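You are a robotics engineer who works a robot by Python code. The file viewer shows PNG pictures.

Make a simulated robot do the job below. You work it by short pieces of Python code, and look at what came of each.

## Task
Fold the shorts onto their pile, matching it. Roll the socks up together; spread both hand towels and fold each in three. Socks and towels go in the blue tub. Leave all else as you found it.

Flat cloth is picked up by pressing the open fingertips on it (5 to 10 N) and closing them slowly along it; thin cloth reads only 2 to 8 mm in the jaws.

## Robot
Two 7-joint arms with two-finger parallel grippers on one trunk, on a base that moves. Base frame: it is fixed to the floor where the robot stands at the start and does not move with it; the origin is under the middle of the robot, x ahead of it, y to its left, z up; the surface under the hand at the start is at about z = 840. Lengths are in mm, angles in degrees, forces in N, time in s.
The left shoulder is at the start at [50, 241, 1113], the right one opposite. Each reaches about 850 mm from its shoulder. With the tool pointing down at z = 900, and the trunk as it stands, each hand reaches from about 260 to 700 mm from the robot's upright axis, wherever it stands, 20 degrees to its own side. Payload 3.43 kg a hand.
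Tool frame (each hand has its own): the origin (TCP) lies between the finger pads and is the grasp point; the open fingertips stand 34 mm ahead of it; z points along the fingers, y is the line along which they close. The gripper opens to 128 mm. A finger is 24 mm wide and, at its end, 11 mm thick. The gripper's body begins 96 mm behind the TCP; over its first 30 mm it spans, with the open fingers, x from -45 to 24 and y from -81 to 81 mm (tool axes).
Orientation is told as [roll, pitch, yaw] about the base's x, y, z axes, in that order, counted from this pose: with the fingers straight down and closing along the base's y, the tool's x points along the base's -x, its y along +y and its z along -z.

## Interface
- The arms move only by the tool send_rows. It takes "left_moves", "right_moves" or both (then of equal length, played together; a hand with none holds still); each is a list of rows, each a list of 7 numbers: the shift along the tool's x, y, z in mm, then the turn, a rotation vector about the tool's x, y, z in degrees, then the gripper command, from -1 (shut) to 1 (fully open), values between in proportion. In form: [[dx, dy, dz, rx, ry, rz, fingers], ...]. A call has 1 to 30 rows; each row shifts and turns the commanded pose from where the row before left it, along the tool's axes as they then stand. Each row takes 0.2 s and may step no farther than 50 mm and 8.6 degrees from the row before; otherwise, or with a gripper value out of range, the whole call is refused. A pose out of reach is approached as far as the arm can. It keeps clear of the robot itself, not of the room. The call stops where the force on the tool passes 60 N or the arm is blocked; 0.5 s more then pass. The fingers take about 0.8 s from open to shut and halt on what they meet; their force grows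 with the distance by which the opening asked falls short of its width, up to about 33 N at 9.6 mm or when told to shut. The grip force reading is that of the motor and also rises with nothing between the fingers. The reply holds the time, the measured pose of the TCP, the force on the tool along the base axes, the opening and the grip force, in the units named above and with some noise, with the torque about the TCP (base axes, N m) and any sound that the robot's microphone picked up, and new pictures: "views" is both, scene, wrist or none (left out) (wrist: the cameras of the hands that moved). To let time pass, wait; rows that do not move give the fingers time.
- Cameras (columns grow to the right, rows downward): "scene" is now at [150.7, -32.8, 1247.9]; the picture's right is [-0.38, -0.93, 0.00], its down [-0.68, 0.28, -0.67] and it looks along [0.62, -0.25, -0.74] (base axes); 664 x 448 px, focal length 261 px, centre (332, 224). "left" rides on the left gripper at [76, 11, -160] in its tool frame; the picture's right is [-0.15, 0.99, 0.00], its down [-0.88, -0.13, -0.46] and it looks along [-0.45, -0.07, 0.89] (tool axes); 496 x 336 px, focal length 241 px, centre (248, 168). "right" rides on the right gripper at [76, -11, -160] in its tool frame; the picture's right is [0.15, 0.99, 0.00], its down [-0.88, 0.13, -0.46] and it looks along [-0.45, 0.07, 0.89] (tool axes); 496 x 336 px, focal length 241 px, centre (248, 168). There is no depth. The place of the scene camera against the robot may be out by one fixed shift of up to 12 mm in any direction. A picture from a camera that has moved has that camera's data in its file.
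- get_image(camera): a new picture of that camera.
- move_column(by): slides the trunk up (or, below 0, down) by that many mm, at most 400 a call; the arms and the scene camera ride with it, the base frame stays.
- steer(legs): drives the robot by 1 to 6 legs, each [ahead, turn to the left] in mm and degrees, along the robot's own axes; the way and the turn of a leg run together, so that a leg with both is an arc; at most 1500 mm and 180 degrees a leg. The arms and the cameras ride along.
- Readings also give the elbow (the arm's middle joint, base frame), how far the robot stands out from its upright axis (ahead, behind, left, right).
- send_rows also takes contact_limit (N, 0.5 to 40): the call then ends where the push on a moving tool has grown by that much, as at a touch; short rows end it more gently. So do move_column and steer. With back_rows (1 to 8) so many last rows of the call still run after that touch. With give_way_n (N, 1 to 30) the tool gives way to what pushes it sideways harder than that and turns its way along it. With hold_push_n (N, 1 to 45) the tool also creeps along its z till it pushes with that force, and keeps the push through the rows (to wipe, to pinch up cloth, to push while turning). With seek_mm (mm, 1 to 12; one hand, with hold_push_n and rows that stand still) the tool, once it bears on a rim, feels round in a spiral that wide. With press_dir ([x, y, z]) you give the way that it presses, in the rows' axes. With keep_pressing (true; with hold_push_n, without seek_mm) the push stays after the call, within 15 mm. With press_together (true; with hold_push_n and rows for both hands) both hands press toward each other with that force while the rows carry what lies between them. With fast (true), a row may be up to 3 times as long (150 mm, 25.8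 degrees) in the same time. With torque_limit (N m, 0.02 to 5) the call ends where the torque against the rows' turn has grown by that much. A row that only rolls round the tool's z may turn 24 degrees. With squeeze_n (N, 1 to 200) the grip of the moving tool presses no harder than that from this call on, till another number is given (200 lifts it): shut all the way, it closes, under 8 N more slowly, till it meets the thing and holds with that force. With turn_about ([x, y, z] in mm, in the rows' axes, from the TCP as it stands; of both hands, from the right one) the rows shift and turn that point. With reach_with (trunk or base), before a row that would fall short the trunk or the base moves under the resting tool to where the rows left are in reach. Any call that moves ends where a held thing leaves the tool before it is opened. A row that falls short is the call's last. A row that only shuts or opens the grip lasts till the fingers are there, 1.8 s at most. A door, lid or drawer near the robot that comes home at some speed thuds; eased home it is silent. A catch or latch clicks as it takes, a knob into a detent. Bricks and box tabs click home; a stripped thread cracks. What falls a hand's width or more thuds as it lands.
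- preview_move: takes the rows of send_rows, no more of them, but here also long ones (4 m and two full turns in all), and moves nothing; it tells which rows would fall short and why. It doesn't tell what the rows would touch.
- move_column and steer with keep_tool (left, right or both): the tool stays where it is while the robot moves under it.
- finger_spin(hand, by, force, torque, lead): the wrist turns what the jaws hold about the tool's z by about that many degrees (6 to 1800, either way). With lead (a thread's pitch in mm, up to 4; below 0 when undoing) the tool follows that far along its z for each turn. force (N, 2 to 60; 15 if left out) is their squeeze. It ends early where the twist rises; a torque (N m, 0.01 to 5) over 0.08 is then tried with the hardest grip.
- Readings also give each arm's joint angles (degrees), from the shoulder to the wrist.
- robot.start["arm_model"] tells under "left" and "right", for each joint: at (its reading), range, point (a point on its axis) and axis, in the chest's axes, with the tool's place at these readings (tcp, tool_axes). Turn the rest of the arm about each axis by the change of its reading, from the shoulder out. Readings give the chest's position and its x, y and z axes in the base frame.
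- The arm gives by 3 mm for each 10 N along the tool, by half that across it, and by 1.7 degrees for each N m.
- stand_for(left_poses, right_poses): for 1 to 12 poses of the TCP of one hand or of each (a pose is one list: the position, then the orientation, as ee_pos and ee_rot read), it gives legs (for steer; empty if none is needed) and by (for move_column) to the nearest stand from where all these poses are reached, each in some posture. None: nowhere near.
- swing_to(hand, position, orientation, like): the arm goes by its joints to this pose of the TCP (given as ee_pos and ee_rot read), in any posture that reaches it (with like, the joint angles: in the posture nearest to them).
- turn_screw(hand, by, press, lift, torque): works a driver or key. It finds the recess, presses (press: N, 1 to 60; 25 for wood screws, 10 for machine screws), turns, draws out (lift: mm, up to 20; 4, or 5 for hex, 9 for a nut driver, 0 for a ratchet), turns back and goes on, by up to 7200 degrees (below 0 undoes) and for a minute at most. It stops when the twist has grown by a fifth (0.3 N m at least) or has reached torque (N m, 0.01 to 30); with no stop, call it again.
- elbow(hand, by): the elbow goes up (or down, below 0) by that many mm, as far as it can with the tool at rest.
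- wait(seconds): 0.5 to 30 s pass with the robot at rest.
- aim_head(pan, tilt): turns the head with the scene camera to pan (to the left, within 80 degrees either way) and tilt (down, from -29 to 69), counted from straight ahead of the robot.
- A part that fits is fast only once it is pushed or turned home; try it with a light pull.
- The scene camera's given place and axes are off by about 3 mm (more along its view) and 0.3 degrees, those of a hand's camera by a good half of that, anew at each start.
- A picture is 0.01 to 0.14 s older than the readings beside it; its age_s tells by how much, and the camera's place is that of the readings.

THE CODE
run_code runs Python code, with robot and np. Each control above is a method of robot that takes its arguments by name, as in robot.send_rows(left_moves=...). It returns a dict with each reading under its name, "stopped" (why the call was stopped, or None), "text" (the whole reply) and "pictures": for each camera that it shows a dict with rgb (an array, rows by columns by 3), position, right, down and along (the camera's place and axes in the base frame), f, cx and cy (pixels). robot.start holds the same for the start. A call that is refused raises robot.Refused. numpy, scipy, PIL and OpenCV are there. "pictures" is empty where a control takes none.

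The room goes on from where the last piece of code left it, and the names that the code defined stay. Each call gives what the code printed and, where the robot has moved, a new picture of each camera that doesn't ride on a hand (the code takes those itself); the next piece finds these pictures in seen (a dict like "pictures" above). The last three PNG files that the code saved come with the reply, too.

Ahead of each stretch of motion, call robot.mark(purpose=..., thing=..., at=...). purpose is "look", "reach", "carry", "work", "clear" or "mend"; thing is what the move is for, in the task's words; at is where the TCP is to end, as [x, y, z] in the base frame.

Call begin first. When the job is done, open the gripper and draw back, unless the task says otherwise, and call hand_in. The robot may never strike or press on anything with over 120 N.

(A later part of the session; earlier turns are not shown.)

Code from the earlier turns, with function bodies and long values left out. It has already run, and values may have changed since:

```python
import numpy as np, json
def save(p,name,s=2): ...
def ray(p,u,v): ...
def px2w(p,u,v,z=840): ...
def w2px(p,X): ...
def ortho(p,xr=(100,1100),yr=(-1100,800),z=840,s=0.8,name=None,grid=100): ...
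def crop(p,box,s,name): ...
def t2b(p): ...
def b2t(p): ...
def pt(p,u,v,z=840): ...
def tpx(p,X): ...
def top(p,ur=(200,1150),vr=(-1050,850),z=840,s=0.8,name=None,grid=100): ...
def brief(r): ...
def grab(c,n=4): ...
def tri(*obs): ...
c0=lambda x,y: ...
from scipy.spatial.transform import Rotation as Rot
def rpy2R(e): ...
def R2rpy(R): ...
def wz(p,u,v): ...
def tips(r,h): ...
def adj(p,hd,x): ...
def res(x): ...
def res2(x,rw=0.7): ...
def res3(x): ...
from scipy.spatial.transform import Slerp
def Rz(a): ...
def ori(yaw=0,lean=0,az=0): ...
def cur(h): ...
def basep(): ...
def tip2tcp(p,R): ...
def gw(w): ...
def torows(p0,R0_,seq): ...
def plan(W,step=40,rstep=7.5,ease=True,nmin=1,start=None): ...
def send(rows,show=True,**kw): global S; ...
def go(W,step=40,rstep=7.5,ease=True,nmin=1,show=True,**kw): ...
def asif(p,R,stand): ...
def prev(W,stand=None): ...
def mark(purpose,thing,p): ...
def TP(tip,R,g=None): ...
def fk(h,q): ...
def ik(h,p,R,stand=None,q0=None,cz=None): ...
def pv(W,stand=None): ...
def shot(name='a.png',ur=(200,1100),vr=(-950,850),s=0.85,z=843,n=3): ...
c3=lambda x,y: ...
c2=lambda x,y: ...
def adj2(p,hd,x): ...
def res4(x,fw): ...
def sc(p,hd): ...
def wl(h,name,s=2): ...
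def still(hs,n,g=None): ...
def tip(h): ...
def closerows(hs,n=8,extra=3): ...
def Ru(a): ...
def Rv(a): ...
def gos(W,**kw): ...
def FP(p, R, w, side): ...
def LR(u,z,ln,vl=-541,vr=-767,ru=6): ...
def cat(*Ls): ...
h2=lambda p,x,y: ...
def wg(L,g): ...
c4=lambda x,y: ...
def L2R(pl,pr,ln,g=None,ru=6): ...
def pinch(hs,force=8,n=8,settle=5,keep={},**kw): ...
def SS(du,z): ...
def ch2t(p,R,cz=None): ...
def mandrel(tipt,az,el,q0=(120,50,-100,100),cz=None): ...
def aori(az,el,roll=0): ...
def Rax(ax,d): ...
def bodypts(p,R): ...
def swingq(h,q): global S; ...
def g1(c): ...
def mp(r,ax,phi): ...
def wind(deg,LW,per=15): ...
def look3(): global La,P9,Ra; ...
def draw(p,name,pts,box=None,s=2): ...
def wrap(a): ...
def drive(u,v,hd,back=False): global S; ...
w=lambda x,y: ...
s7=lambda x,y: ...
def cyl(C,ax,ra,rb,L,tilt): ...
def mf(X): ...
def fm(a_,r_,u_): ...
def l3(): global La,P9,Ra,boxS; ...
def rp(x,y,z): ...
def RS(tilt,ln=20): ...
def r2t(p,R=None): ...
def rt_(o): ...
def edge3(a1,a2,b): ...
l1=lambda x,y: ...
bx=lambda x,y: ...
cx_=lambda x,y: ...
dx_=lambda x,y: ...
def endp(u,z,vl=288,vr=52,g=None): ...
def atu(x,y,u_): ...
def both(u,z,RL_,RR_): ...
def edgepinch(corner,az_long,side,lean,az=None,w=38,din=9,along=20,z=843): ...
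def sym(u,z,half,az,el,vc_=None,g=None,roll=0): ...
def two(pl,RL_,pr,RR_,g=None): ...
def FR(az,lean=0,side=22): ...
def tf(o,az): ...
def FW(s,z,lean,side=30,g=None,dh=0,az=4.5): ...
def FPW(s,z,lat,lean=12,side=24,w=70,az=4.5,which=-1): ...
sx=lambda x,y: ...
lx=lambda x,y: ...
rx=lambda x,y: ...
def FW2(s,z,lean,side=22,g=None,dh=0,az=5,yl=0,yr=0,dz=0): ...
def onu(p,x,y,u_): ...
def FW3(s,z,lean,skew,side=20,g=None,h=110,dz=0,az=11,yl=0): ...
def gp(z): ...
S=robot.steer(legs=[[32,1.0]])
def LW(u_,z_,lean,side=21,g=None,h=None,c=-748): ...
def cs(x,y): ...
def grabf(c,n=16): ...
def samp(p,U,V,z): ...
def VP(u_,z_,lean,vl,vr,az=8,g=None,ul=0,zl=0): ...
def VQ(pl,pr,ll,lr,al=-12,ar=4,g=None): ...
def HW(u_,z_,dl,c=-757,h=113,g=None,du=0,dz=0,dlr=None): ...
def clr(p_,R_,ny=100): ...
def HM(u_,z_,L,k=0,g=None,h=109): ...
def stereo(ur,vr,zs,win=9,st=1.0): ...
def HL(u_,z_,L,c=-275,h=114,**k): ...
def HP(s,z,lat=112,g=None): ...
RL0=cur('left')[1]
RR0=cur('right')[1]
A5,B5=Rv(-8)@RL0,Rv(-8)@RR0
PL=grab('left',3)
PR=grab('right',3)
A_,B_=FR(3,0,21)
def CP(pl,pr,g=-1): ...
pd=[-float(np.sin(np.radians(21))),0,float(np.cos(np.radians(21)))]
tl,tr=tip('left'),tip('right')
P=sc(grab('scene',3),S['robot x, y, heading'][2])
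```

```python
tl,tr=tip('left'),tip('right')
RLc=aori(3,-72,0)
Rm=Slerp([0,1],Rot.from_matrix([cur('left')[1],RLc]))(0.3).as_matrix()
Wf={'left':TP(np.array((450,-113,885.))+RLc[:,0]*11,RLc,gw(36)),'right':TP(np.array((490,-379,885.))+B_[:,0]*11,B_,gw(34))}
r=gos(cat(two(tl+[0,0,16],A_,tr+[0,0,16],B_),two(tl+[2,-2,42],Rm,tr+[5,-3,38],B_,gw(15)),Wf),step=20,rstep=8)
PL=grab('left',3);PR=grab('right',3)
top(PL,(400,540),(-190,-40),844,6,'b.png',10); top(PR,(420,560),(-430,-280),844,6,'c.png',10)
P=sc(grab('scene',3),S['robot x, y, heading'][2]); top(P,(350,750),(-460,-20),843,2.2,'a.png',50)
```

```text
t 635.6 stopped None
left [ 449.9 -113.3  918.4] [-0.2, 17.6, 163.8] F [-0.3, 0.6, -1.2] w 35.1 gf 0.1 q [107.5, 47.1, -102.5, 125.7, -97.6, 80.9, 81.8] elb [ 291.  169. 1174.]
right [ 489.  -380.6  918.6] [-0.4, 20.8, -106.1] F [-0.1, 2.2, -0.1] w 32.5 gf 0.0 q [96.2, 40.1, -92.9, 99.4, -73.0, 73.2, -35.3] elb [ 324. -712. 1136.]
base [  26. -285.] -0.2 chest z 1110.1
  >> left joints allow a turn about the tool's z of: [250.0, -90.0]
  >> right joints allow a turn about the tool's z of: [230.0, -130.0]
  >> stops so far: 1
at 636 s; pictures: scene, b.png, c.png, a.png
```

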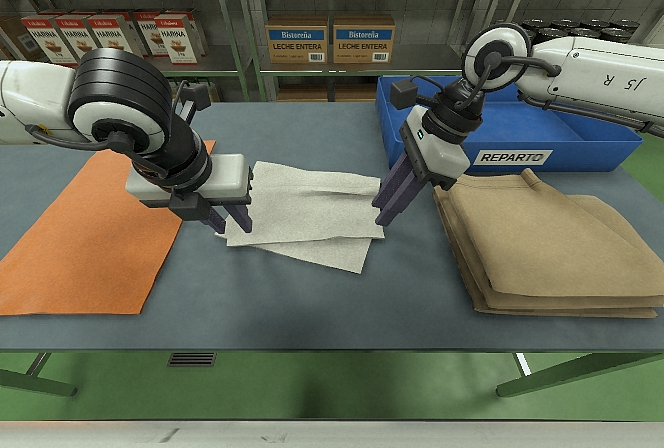

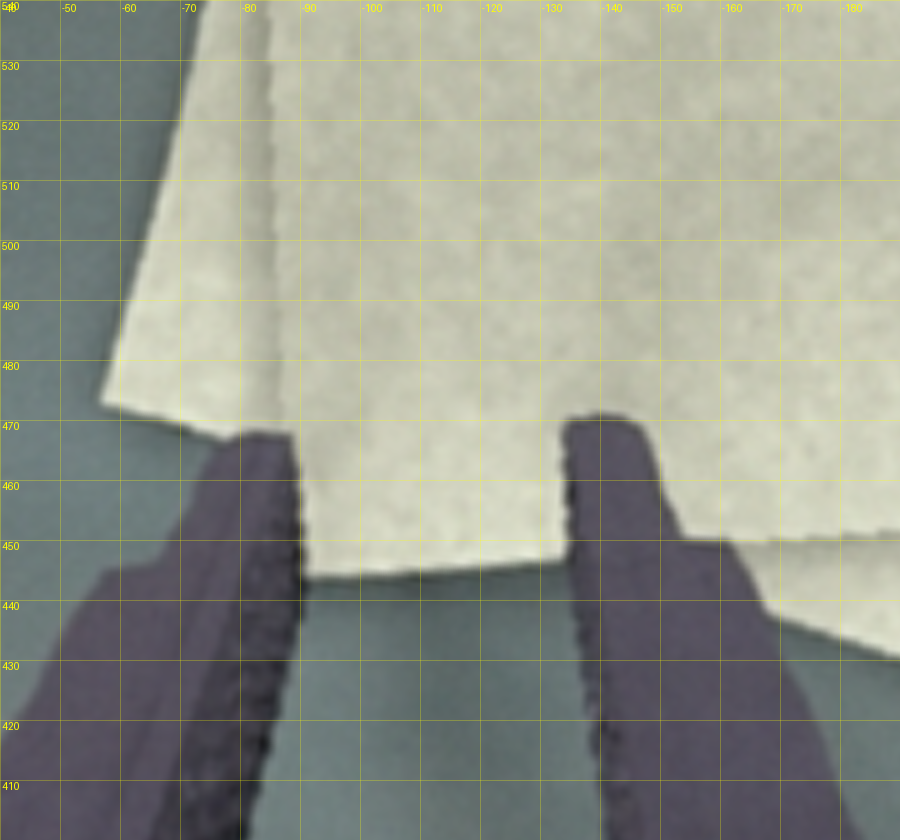

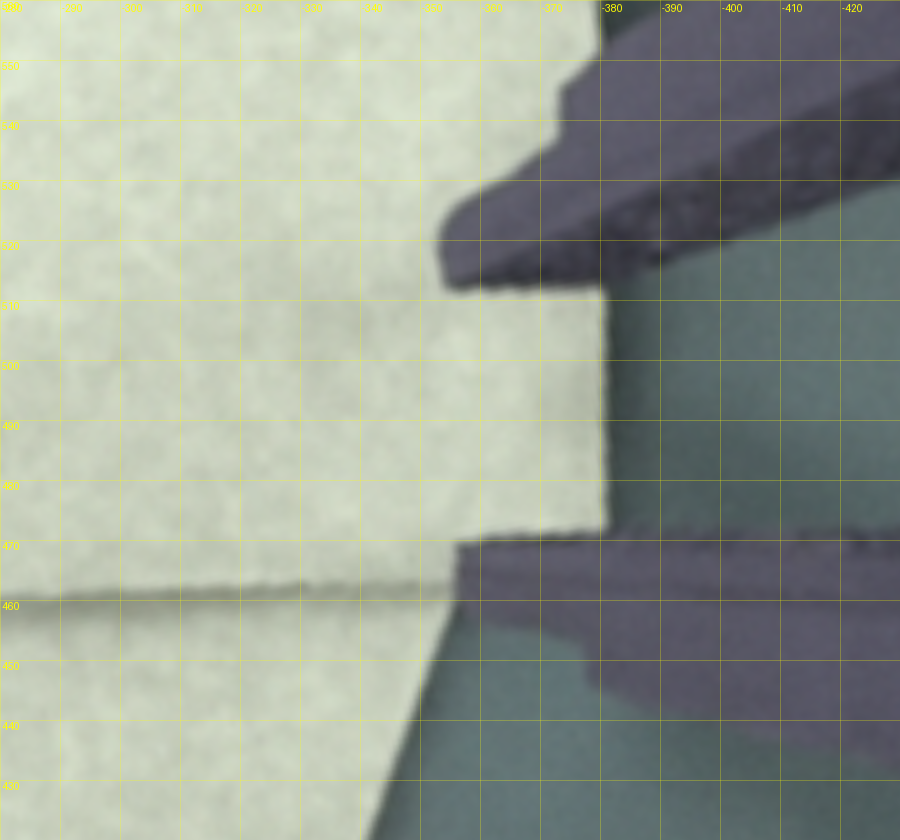

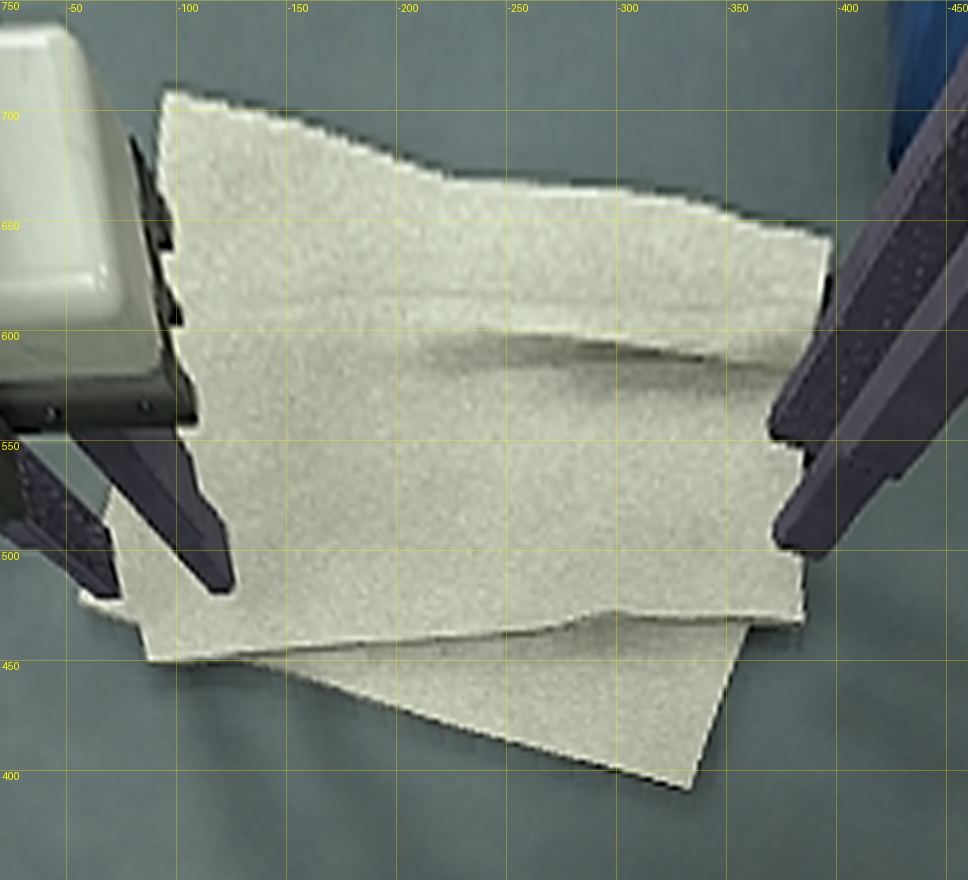

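```python
Wg={'left':TP(np.array((452,-114.5,846.))+RLc[:,0]*11,RLc,gw(36)),'right':TP(np.array((488,-375.5,846.))+B_[:,0]*11,B_,gw(34))}
r=gos(cat(Wg),step=14,show=False)
pinch(['left','right'],force=7,n=8,settle=4,keep={'left':1,'right':1})
tl,tr=tip('left'),tip('right'); RL0=cur('left')[1]; RR0=cur('right')[1]
r=gos(cat(two(tl+[0,0,8],RL0,tr+[0,0,8],RR0),two(tl+[1,0,18],RL0,tr+[0,0,18],RR0),two(tl+[25,0,75],RL0,tr+[10,0,75],RR0)),step=11)
PL=grab('left',1);PR=grab('right',1); save(PL,'b.png'); save(PR,'c.png')
P=g1('scene'); crop(P,(190,130,450,290),4,'a.png')
```

```text
pressed [('left', array([ 462.9, -114.8,  848.8]), [0.5, 1.0, 6.2]), ('right', array([ 487.7, -364.8,  849.3]), [0.6, -0.2, 6.7])]
t 640.5 stopped None
left [ 454.7 -129.4  881. ] [0.2, 18.2, 164.5] F [0.3, 2.0, 6.7] w 0.0 gf 23.9 q [103.0, 43.3, -105.5, 124.5, -104.2, 77.5, 86.5] elb [ 309.  154. 1158.]
right [ 501.9 -374.6  880.8] [0.1, 21.1, -105.8] F [-2.6, 2.1, 7.5] w 0.0 gf 25.7 q [91.9, 38.1, -94.2, 96.2, -76.2, 69.7, -37.7] elb [ 331. -703. 1117.]
base [  26. -285.] -0.2 chest z 1109.8
  >> left joints allow a turn about the tool's z of: [260.0, -90.0]
  >> right joints allow a turn about the tool's z of: [240.0, -130.0]
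  >> stops so far: 1
[array([ 465.3, -128.9,  848.7]), array([ 501.3, -362.4,  849.1])]
t 641.6 stopped stopped in row 4 (right hand): the held thing left the tool; the commanded pose is now the measured one
left [ 457.1 -129.4  908. ] [0.2, 17.8, 164.4] F [-1.0, -1.4, -0.2] w 0.0 gf 23.6 q [105.6, 43.7, -102.6, 123.7, -99.4, 79.9, 84.2] elb [ 305.  155. 1169.]
right [ 503.6 -374.9  908.1] [0.1, 20.9, -105.9] F [1.1, 1.2, -1.2] w 0.0 gf 25.8 q [94.3, 38.0, -92.5, 95.9, -74.3, 72.8, -37.0] elb [ 331. -703. 1128.]
base [  26. -285.] -0.2 chest z 1109.7
  >> left joints allow a turn about the tool's z of: [250.0, -90.0]
  >> right joints allow a turn about the tool's z of: [230.0, -130.0]
  >> stops so far: 1
  >> stopped in row 4 (right hand): the held thing left the tool; the commanded pose is now the measured one
at 642 s; pictures: scene, b.png, c.png, a.png
```

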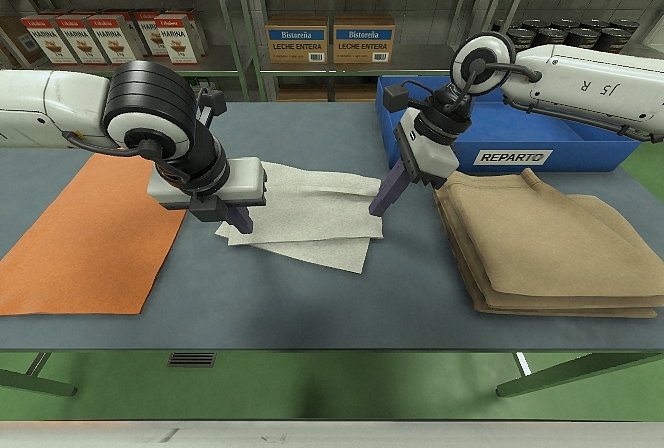

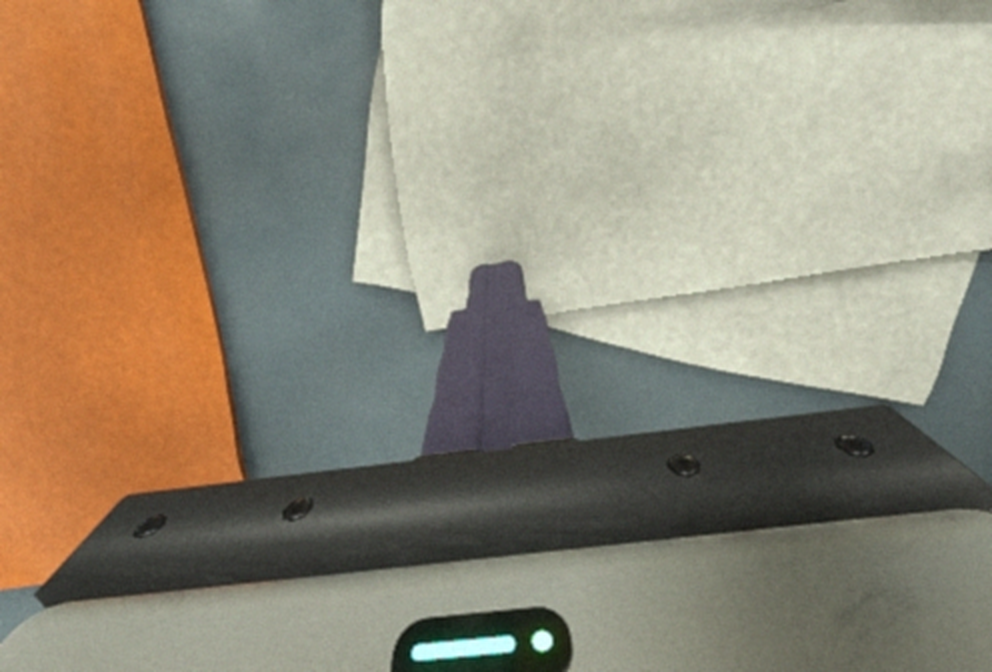

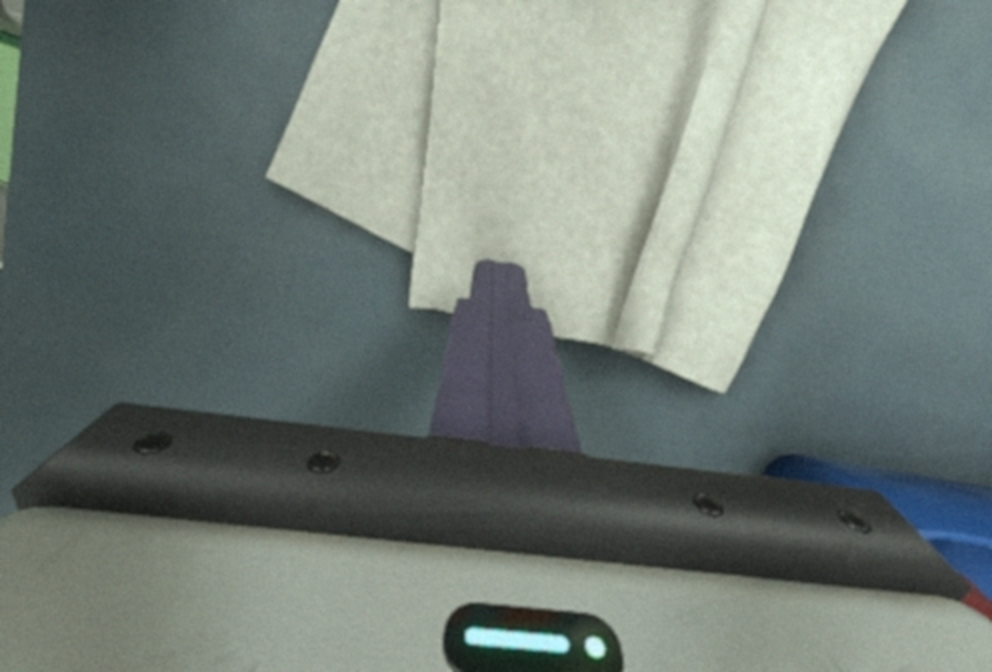

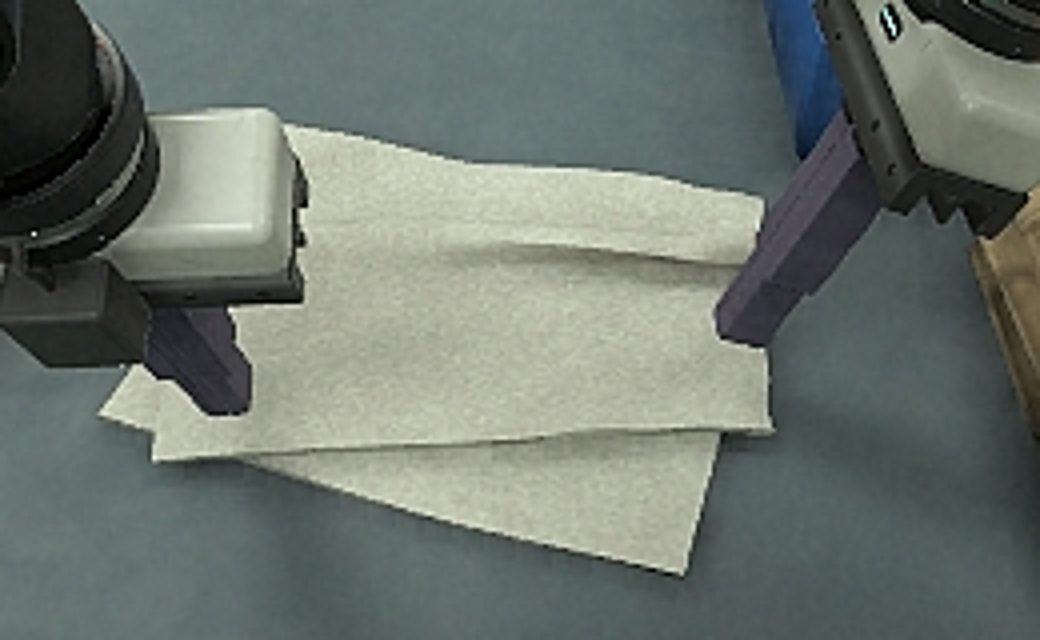

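```python
AL,_=FR(-8,0,25); _,BR=FR(-16,0,21)
def CQ(z,g=gw(36)): return two(np.array((496.5,-72.3,z))+AL[:,0]*11,AL,np.array((422.5,-323,z))+BR[:,0]*11,BR,g)
Rm=Slerp([0,1],Rot.from_matrix([cur('left')[1],AL]))(0.55).as_matrix()
mid={'left':TP((485,-100,900),Rm,gw(25)),'right':TP((455,-335,895),BR,gw(25))}
mark('mend','white hand towel',(460,-200,880))
r=gos(cat(mid,CQ(868)),step=25,rstep=8)
PL=grab('left',3);PR=grab('right',3)
top(PL,(440,580),(-150,0),843,6,'b.png',10); top(PR,(370,510),(-390,-240),843,6,'c.png',10)
```

```text
t 644.7 stopped None
left [496.8 -68.2 903.8] [-0.2, 25.2, 63.2] F [-0.3, -1.6, 0.8] w 35.9 gf 0.0 q [93.2, 56.4, -93.0, 94.9, -66.2, 77.0, -62.2] elb [ 263.  202. 1119.]
right [ 422.4 -325.   903.3] [0.2, 21.1, -124.7] F [0.2, 0.4, 0.8] w 35.4 gf 0.0 q [97.6, 37.2, -95.7, 118.7, -88.1, 65.3, 7.7] elb [ 332. -699. 1142.]
base [  26. -285.] -0.2 chest z 1109.5
  >> left joints allow a turn about the tool's z of: [110.0, -250.0]
  >> right joints allow a turn about the tool's z of: [160.0, -180.0]
  >> stops so far: 1
at 645 s; pictures: scene, b.png, c.png
```

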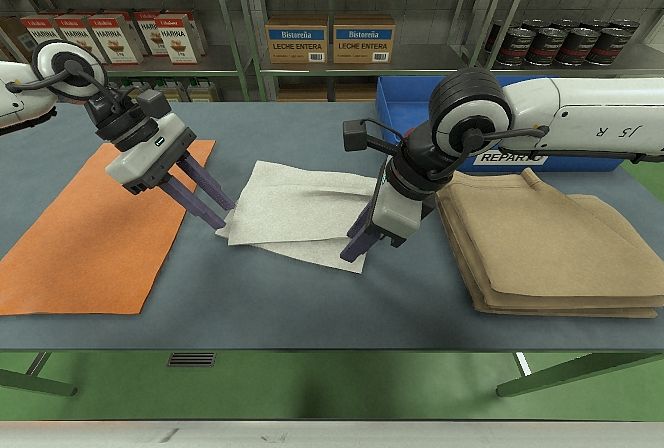

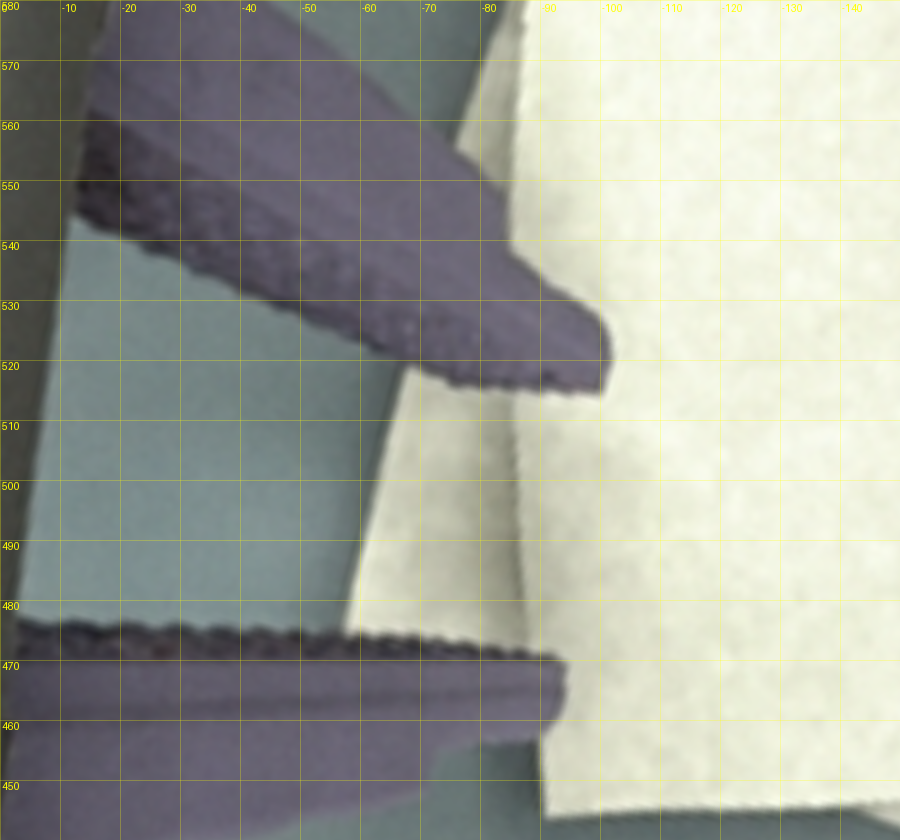

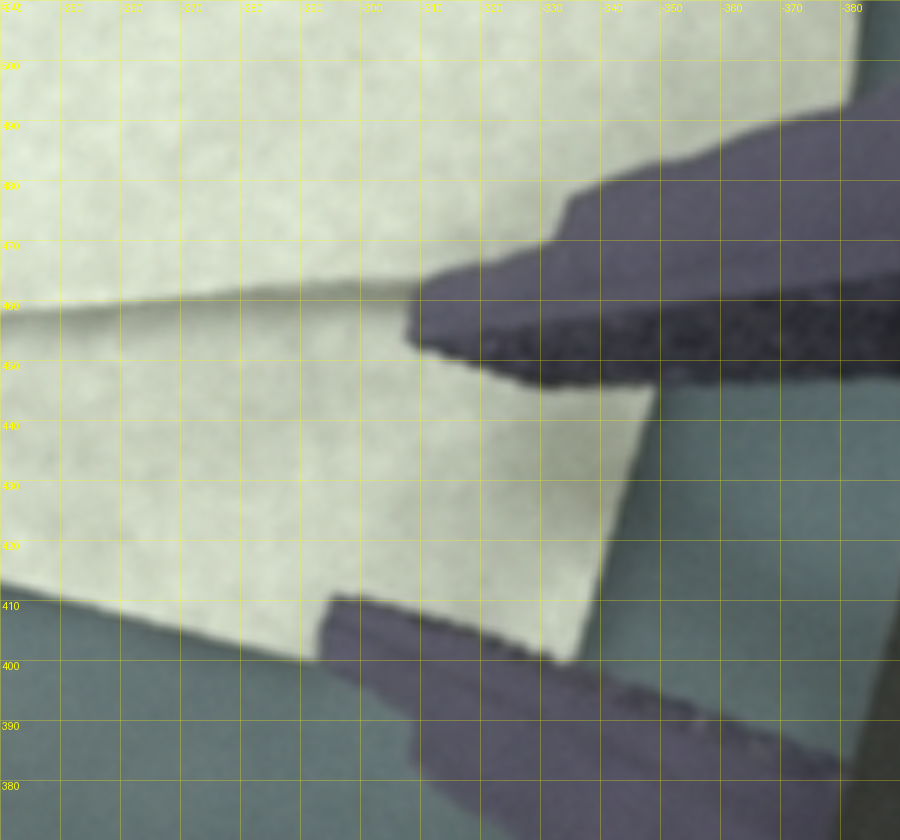

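```python
AL,_=FR(-12,0,36)
Wg={'left':TP(np.array((494,-68,844.))+AL[:,0]*11,AL,gw(33)),'right':TP(np.array((421,-322.5,844.))+BR[:,0]*11,BR,gw(36))}
r=gos(cat(Wg),step=12,show=False)
pinch(['left','right'],force=7,n=8,settle=4,keep={'left':-1,'right':1})
tl,tr=tip('left'),tip('right'); RL0=cur('left')[1]; RR0=cur('right')[1]
r=gos(cat(two(tl+[0,0,8],RL0,tr+[0,0,8],RR0),two(tl+[1,0,18],RL0,tr+[2,0,18],RR0),two(tl+[8,0,70],RL0,tr+[28,-4,70],RR0)),step=11)
PL=grab('left',1);PR=grab('right',1); save(PL,'b.png'); save(PR,'c.png')
P=g1('scene'); crop(P,(190,130,450,290),4,'a.png')
```

```text
pressed [('left', array([492. , -77. , 849.7]), [0.8, 1.9, 6.5]), ('right', array([ 423.3, -312.1,  848.4]), [0.8, -1.2, 6.4])]
t 650.4 stopped None
left [508.1 -62.5 877.1] [-0.1, 36.2, 58.9] F [-3.6, 1.4, 7.2] w 7.8 gf 13.4 q [86.4, 55.4, -92.6, 83.9, -55.6, 75.8, -80.1] elb [ 267.  199. 1097.]
right [ 434.1 -326.8  880. ] [-0.5, 21.3, -124.8] F [-2.9, 2.3, 7.9] w 0.0 gf 25.9 q [95.3, 36.9, -98.0, 115.6, -89.3, 62.6, 4.6] elb [ 334. -698. 1131.]
base [  26. -285.] -0.2 chest z 1109.7
  >> left joints allow a turn about the tool's z of: [90.0, -270.0]
  >> right joints allow a turn about the tool's z of: [160.0, -170.0]
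  >> stops so far: 1
[array([503.9, -82.1, 849.7]), array([ 437.2, -314.8,  848.3])]
t 651.4 stopped stopped in row 4 (right hand): the held thing left the tool; the commanded pose is now the measured one
left [511.5 -62.7 902.9] [-0.1, 35.8, 59.1] F [-2.8, -0.7, -1.9] w 5.2 gf 5.0 q [89.0, 55.3, -91.3, 84.0, -55.4, 78.6, -77.8] elb [ 267.  199. 1106.]
right [ 441.  -327.3  907.1] [-0.5, 21.0, -124.8] F [-0.9, 1.5, -0.7] w 0.0 gf 26.3 q [97.7, 36.7, -95.5, 114.2, -85.4, 65.7, 3.1] elb [ 333. -697. 1143.]
base [  26. -285.] -0.2 chest z 1109.6
  >> left joints allow a turn about the tool's z of: [100.0, -270.0]
  >> right joints allow a turn about the tool's z of: [170.0, -170.0]
  >> stops so far: 1
  >> stopped in row 4 (right hand): the held thing left the tool; the commanded pose is now the measured one
at 651 s; pictures: scene, b.png, c.png, a.png
```

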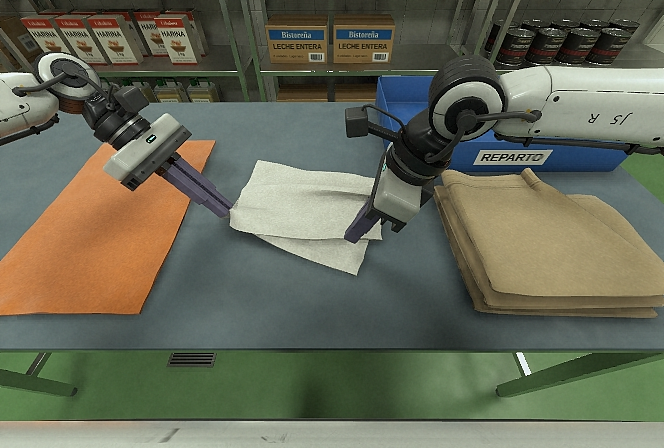

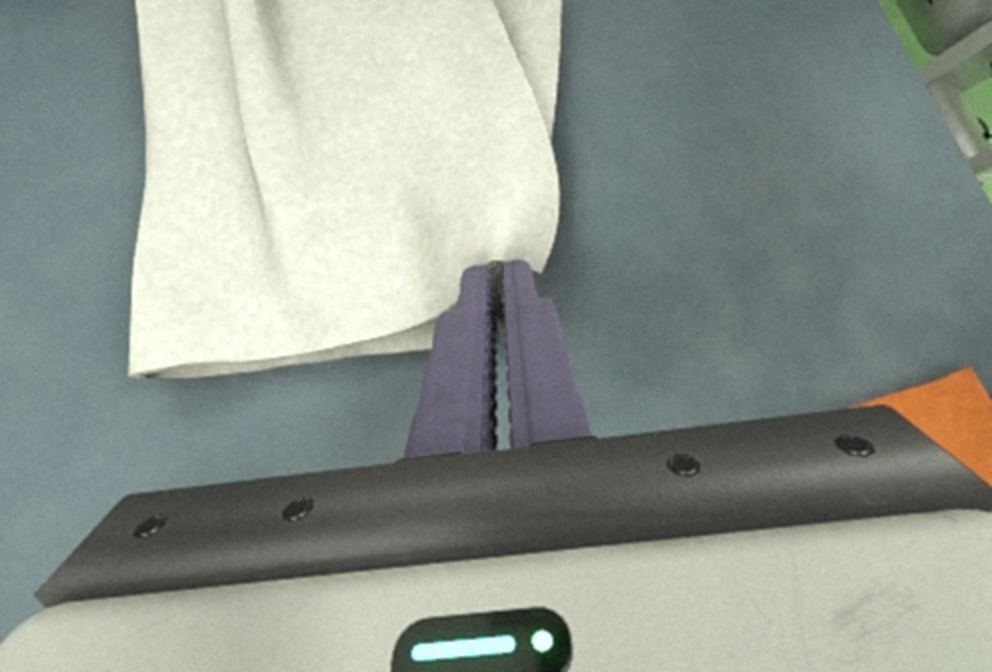

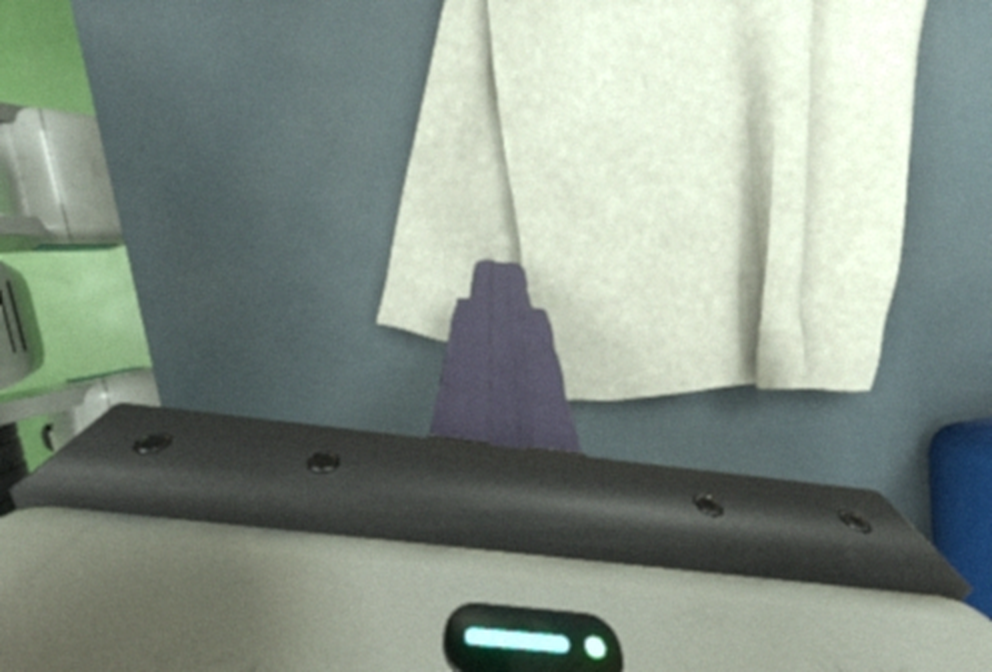

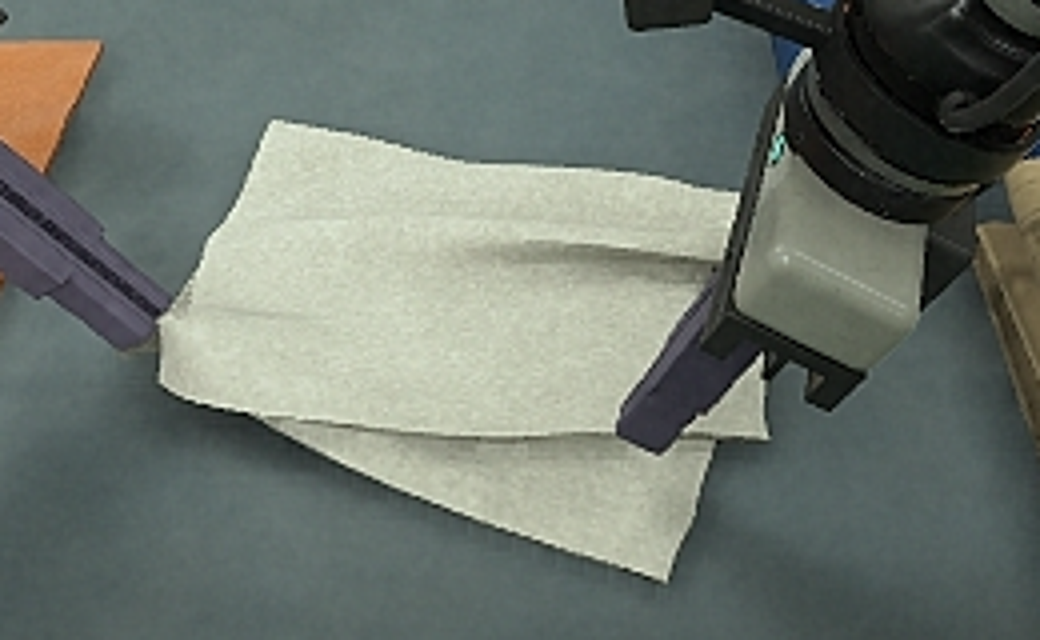

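```python
PR=grab('right',3)
print([pt(PR,x/2,y/2,843).round() for x,y in((378,322),(445,341),(420,100),(520,258),(575,399))])
top(PR,(370,510),(-390,-240),843,6,'c.png',10)
```

```text
[array([ 386., -324.,  843.]), array([ 418., -338.,  843.]), array([ 423., -223.,  843.]), array([ 460., -302.,  843.]), array([ 479., -377.,  843.])]
at 651 s; pictures: c.png
```

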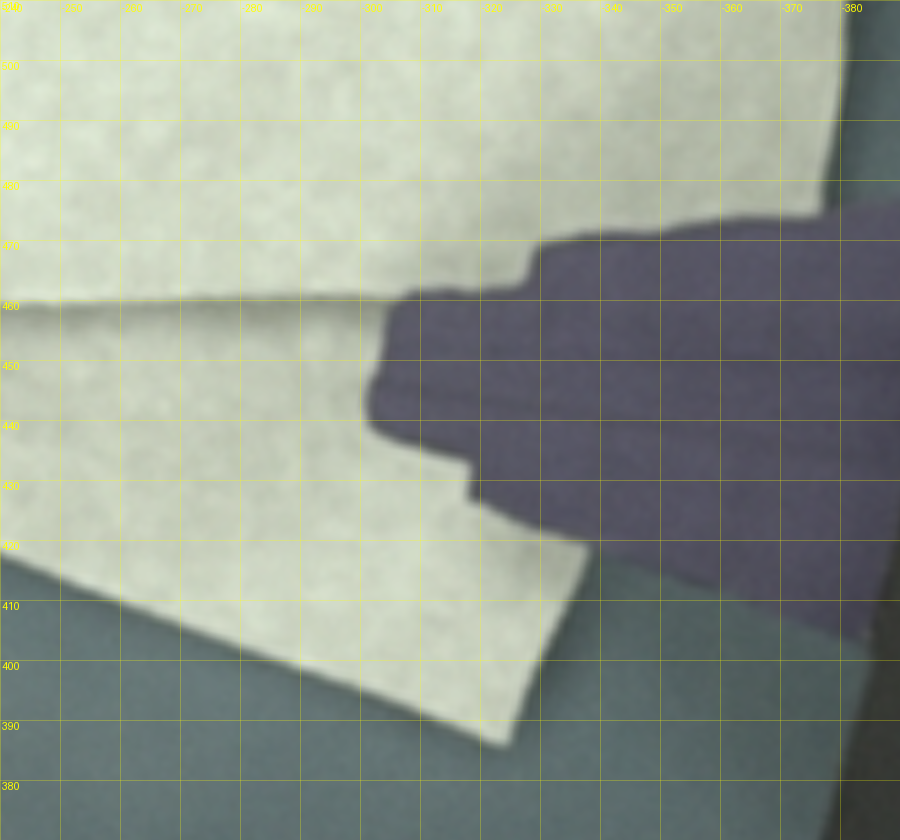

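```python
_,BR=FR(-21,0,21)
c_=np.array((386+34*.934+12*.358,-324-34*.358+12*.934,0))
def RP(z): return {'right':TP(c_+[0,0,z]+BR[:,0]*11,BR,gw(48))}
r=gos(cat(RP(866),RP(844)),step=8,show=False)
print(S['right_grip_width'])
pinch(['right'],force=8.5,n=10,settle=4,keep={'right':1})
PR=grab('right',1); save(PR,'c.png')
```

```text
48.6
pressed [('right', array([ 425.9, -314.2,  847.9]), [-1.5, -0.6, 7.6])]
t 657.2 stopped None
left [511.1 -62.6 903.2] [-0.1, 35.9, 59.0] F [-2.2, -0.4, -1.8] w 5.2 gf 5.2 q [89.0, 55.4, -91.3, 84.0, -55.4, 78.6, -77.8] elb [ 267.  199. 1106.]
right [ 440.8 -331.3  879.8] [0.1, 21.2, -129.8] F [-3.1, 2.3, 8.0] w 6.5 gf 7.4 q [95.2, 37.3, -97.8, 116.4, -92.3, 63.2, 10.9] elb [ 332. -700. 1130.]
base [  26. -285.] -0.2 chest z 1109.7
  >> right joints allow a turn about the tool's z of: [160.0, -180.0]
  >> stops so far: 1
[array([ 445.3, -319.9,  848.1])]
at 657 s; pictures: scene, c.png
```

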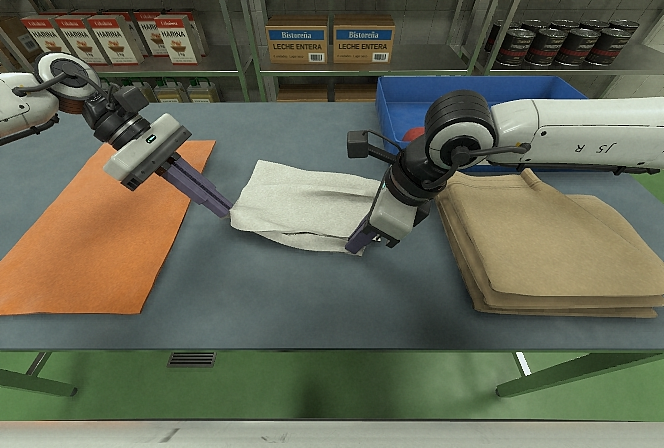

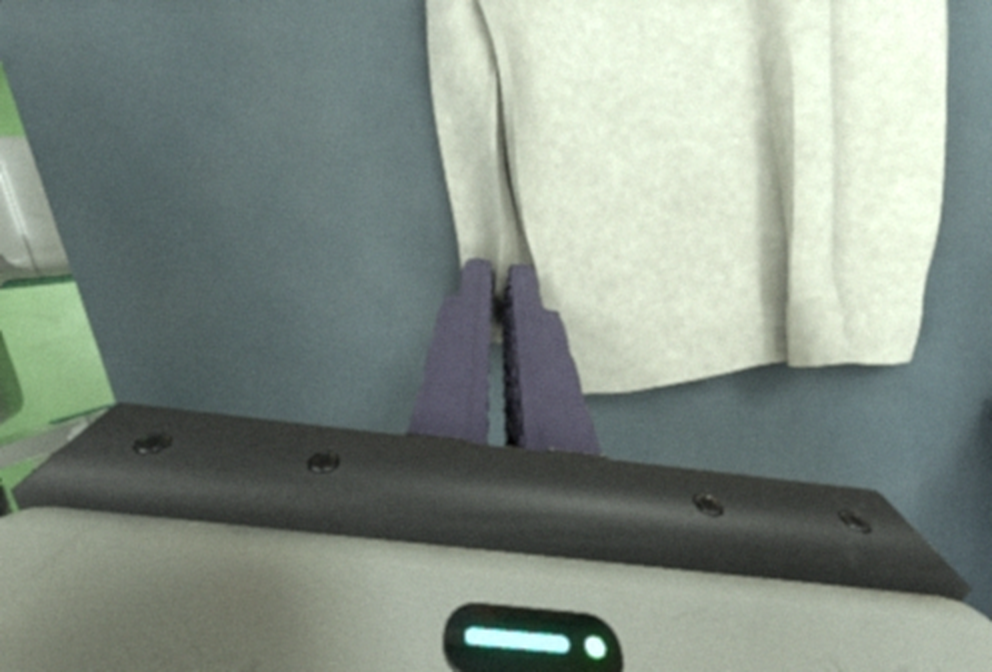

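```python
tl,tr=tip('left'),tip('right'); RR0=cur('right')[1]; print(np.linalg.norm(tl-tr))
def HH(u_,z_,L,k=1,c=-205,h=124,g=None):
    a=-14*(1-k); d=h*np.sin(np.radians(a)); e=h*np.cos(np.radians(a))
    return two((u_-d,c+e,z_),Rv(-L)@Rz(12*k)@RL0,(u_+d,c-e,z_),Rv(-L)@Rz(21*k)@RR0,g)
r=gos(cat(two(tl+[0,0,3],RL0,tr+[0,0,10],RR0),two(tl+[0,0,8],RL0,tr+[1,0,28],RR0),HH(490,940,5,0.4,c=-202),HH(520,1040,18,1)),step=18)
PL=grab('left',1);PR=grab('right',1); save(PL,'b.png'); save(PR,'c.png')
P=g1('scene'); crop(P,(160,60,460,290),4,'a.png')
```

```text
247.1256751400033
t 660.2 stopped None
left [ 512.1  -61.8 1066. ] [-22.0, 33.8, 58.2] F [1.0, 0.2, -1.6] w 4.7 gf 3.3 q [104.5, 65.9, -83.0, 100.5, -60.4, 74.1, -59.2] elb [ 215.  229. 1148.]
right [ 511.4 -341.9 1065.7] [19.0, 20.1, -102.1] F [-0.1, 0.2, -1.1] w 5.7 gf 4.0 q [109.8, 35.6, -84.5, 101.6, -78.5, 76.8, -24.2] elb [ 322. -692. 1201.]
base [  26. -285.] -0.2 chest z 1109.8
  >> left joints allow a turn about the tool's z of: [110.0, -240.0]
  >> right joints allow a turn about the tool's z of: [200.0, -140.0]
  >> stops so far: 1
at 661 s; pictures: scene, b.png, c.png, a.png
```

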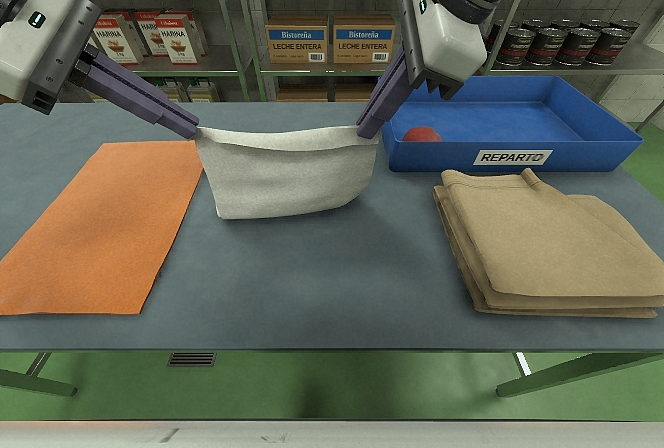

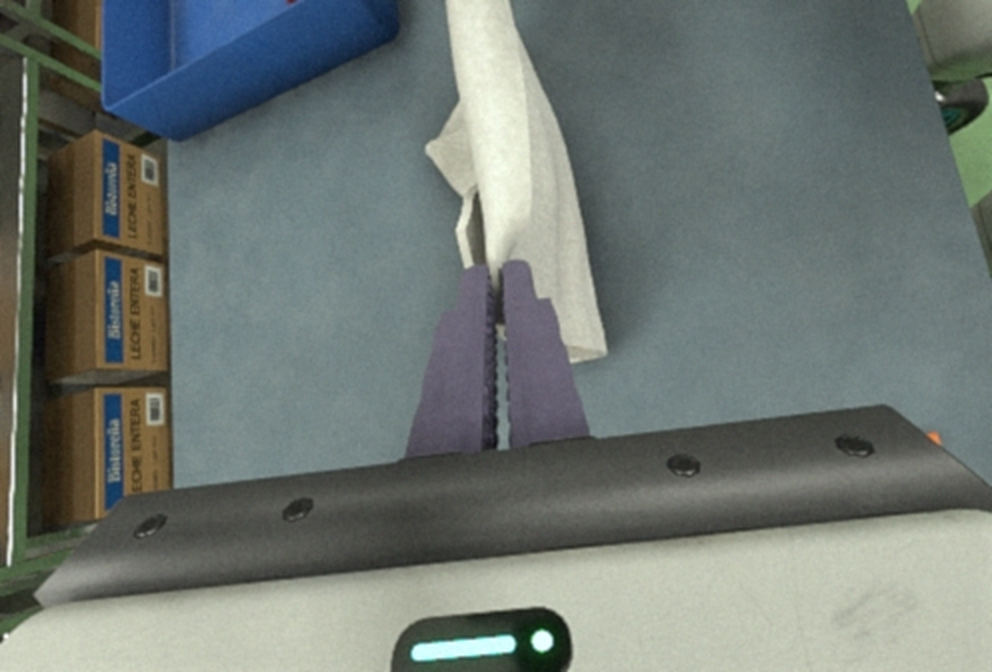

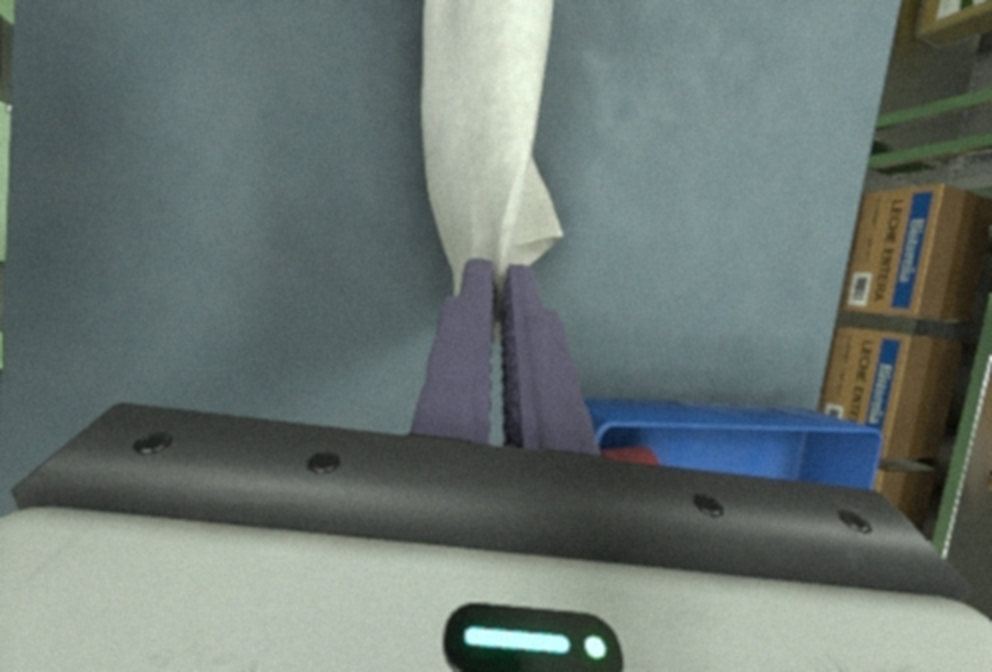

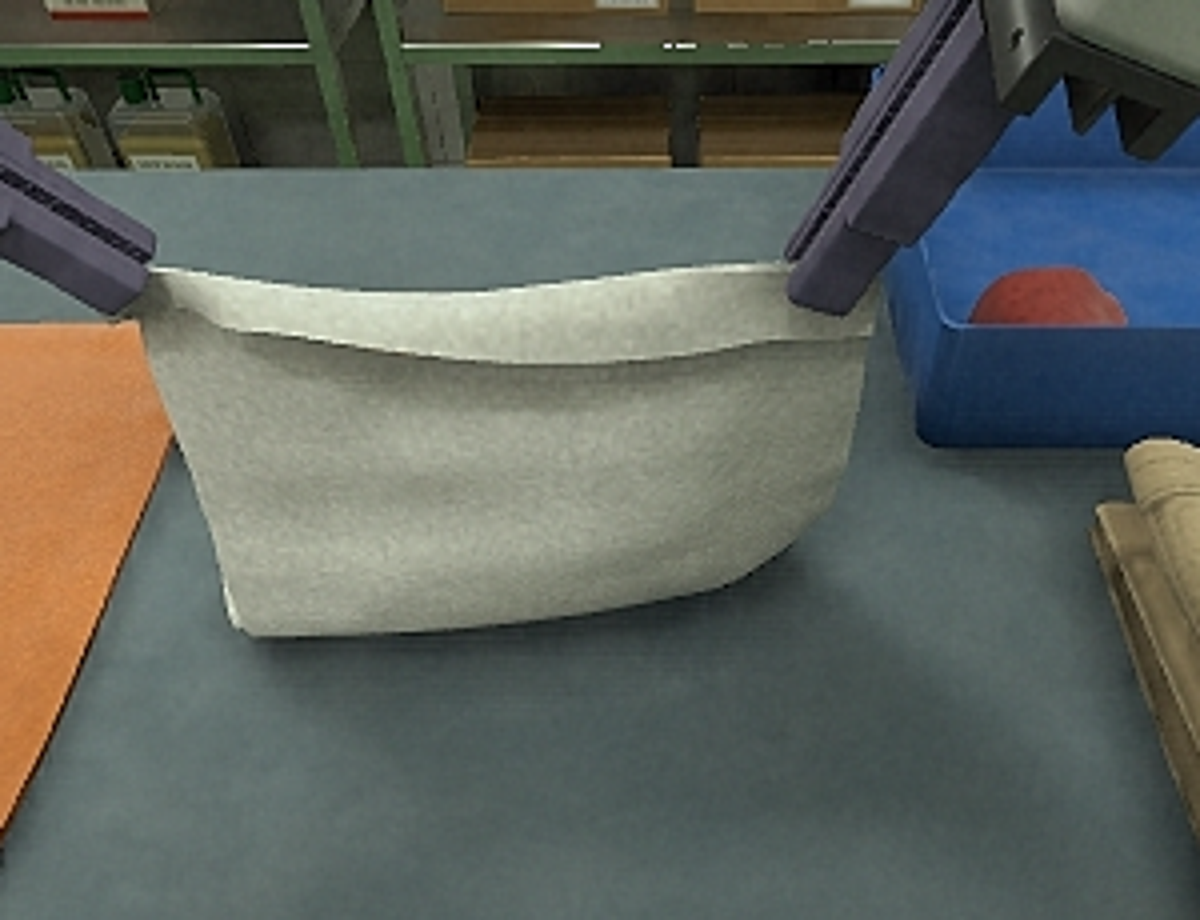

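```python
r=gos(cat(HH(580,1130,30),HH(660,1230,45)),step=26)
PL=grab('left',1);PR=grab('right',1); save(PL,'b.png'); save(PR,'c.png')
P=g1('scene'); crop(P,(160,0,460,230),4,'a.png')
```

```text
t 664.3 stopped None
left [ 640.8  -59.8 1248.9] [-51.2, 24.8, 43.8] F [0.7, 1.5, -0.5] w 3.1 gf 33.4 q [114.5, 46.9, -76.2, 68.9, -67.1, 72.5, -76.4] elb [ 278.  169. 1208.]
right [ 636.6 -340.8 1252.7] [47.0, 14.5, -93.4] F [-0.9, 1.3, -1.4] w 5.5 gf 3.9 q [120.9, 24.0, -80.8, 73.0, -88.7, 73.9, -44.4] elb [ 323. -636. 1262.]
base [  26. -285.] -0.2 chest z 1109.7
  >> left joints allow a turn about the tool's z of: [90.0, -270.0]
  >> right joints allow a turn about the tool's z of: [210.0, -120.0]
  >> stops so far: 1
at 665 s; pictures: scene, b.png, c.png, a.png
```

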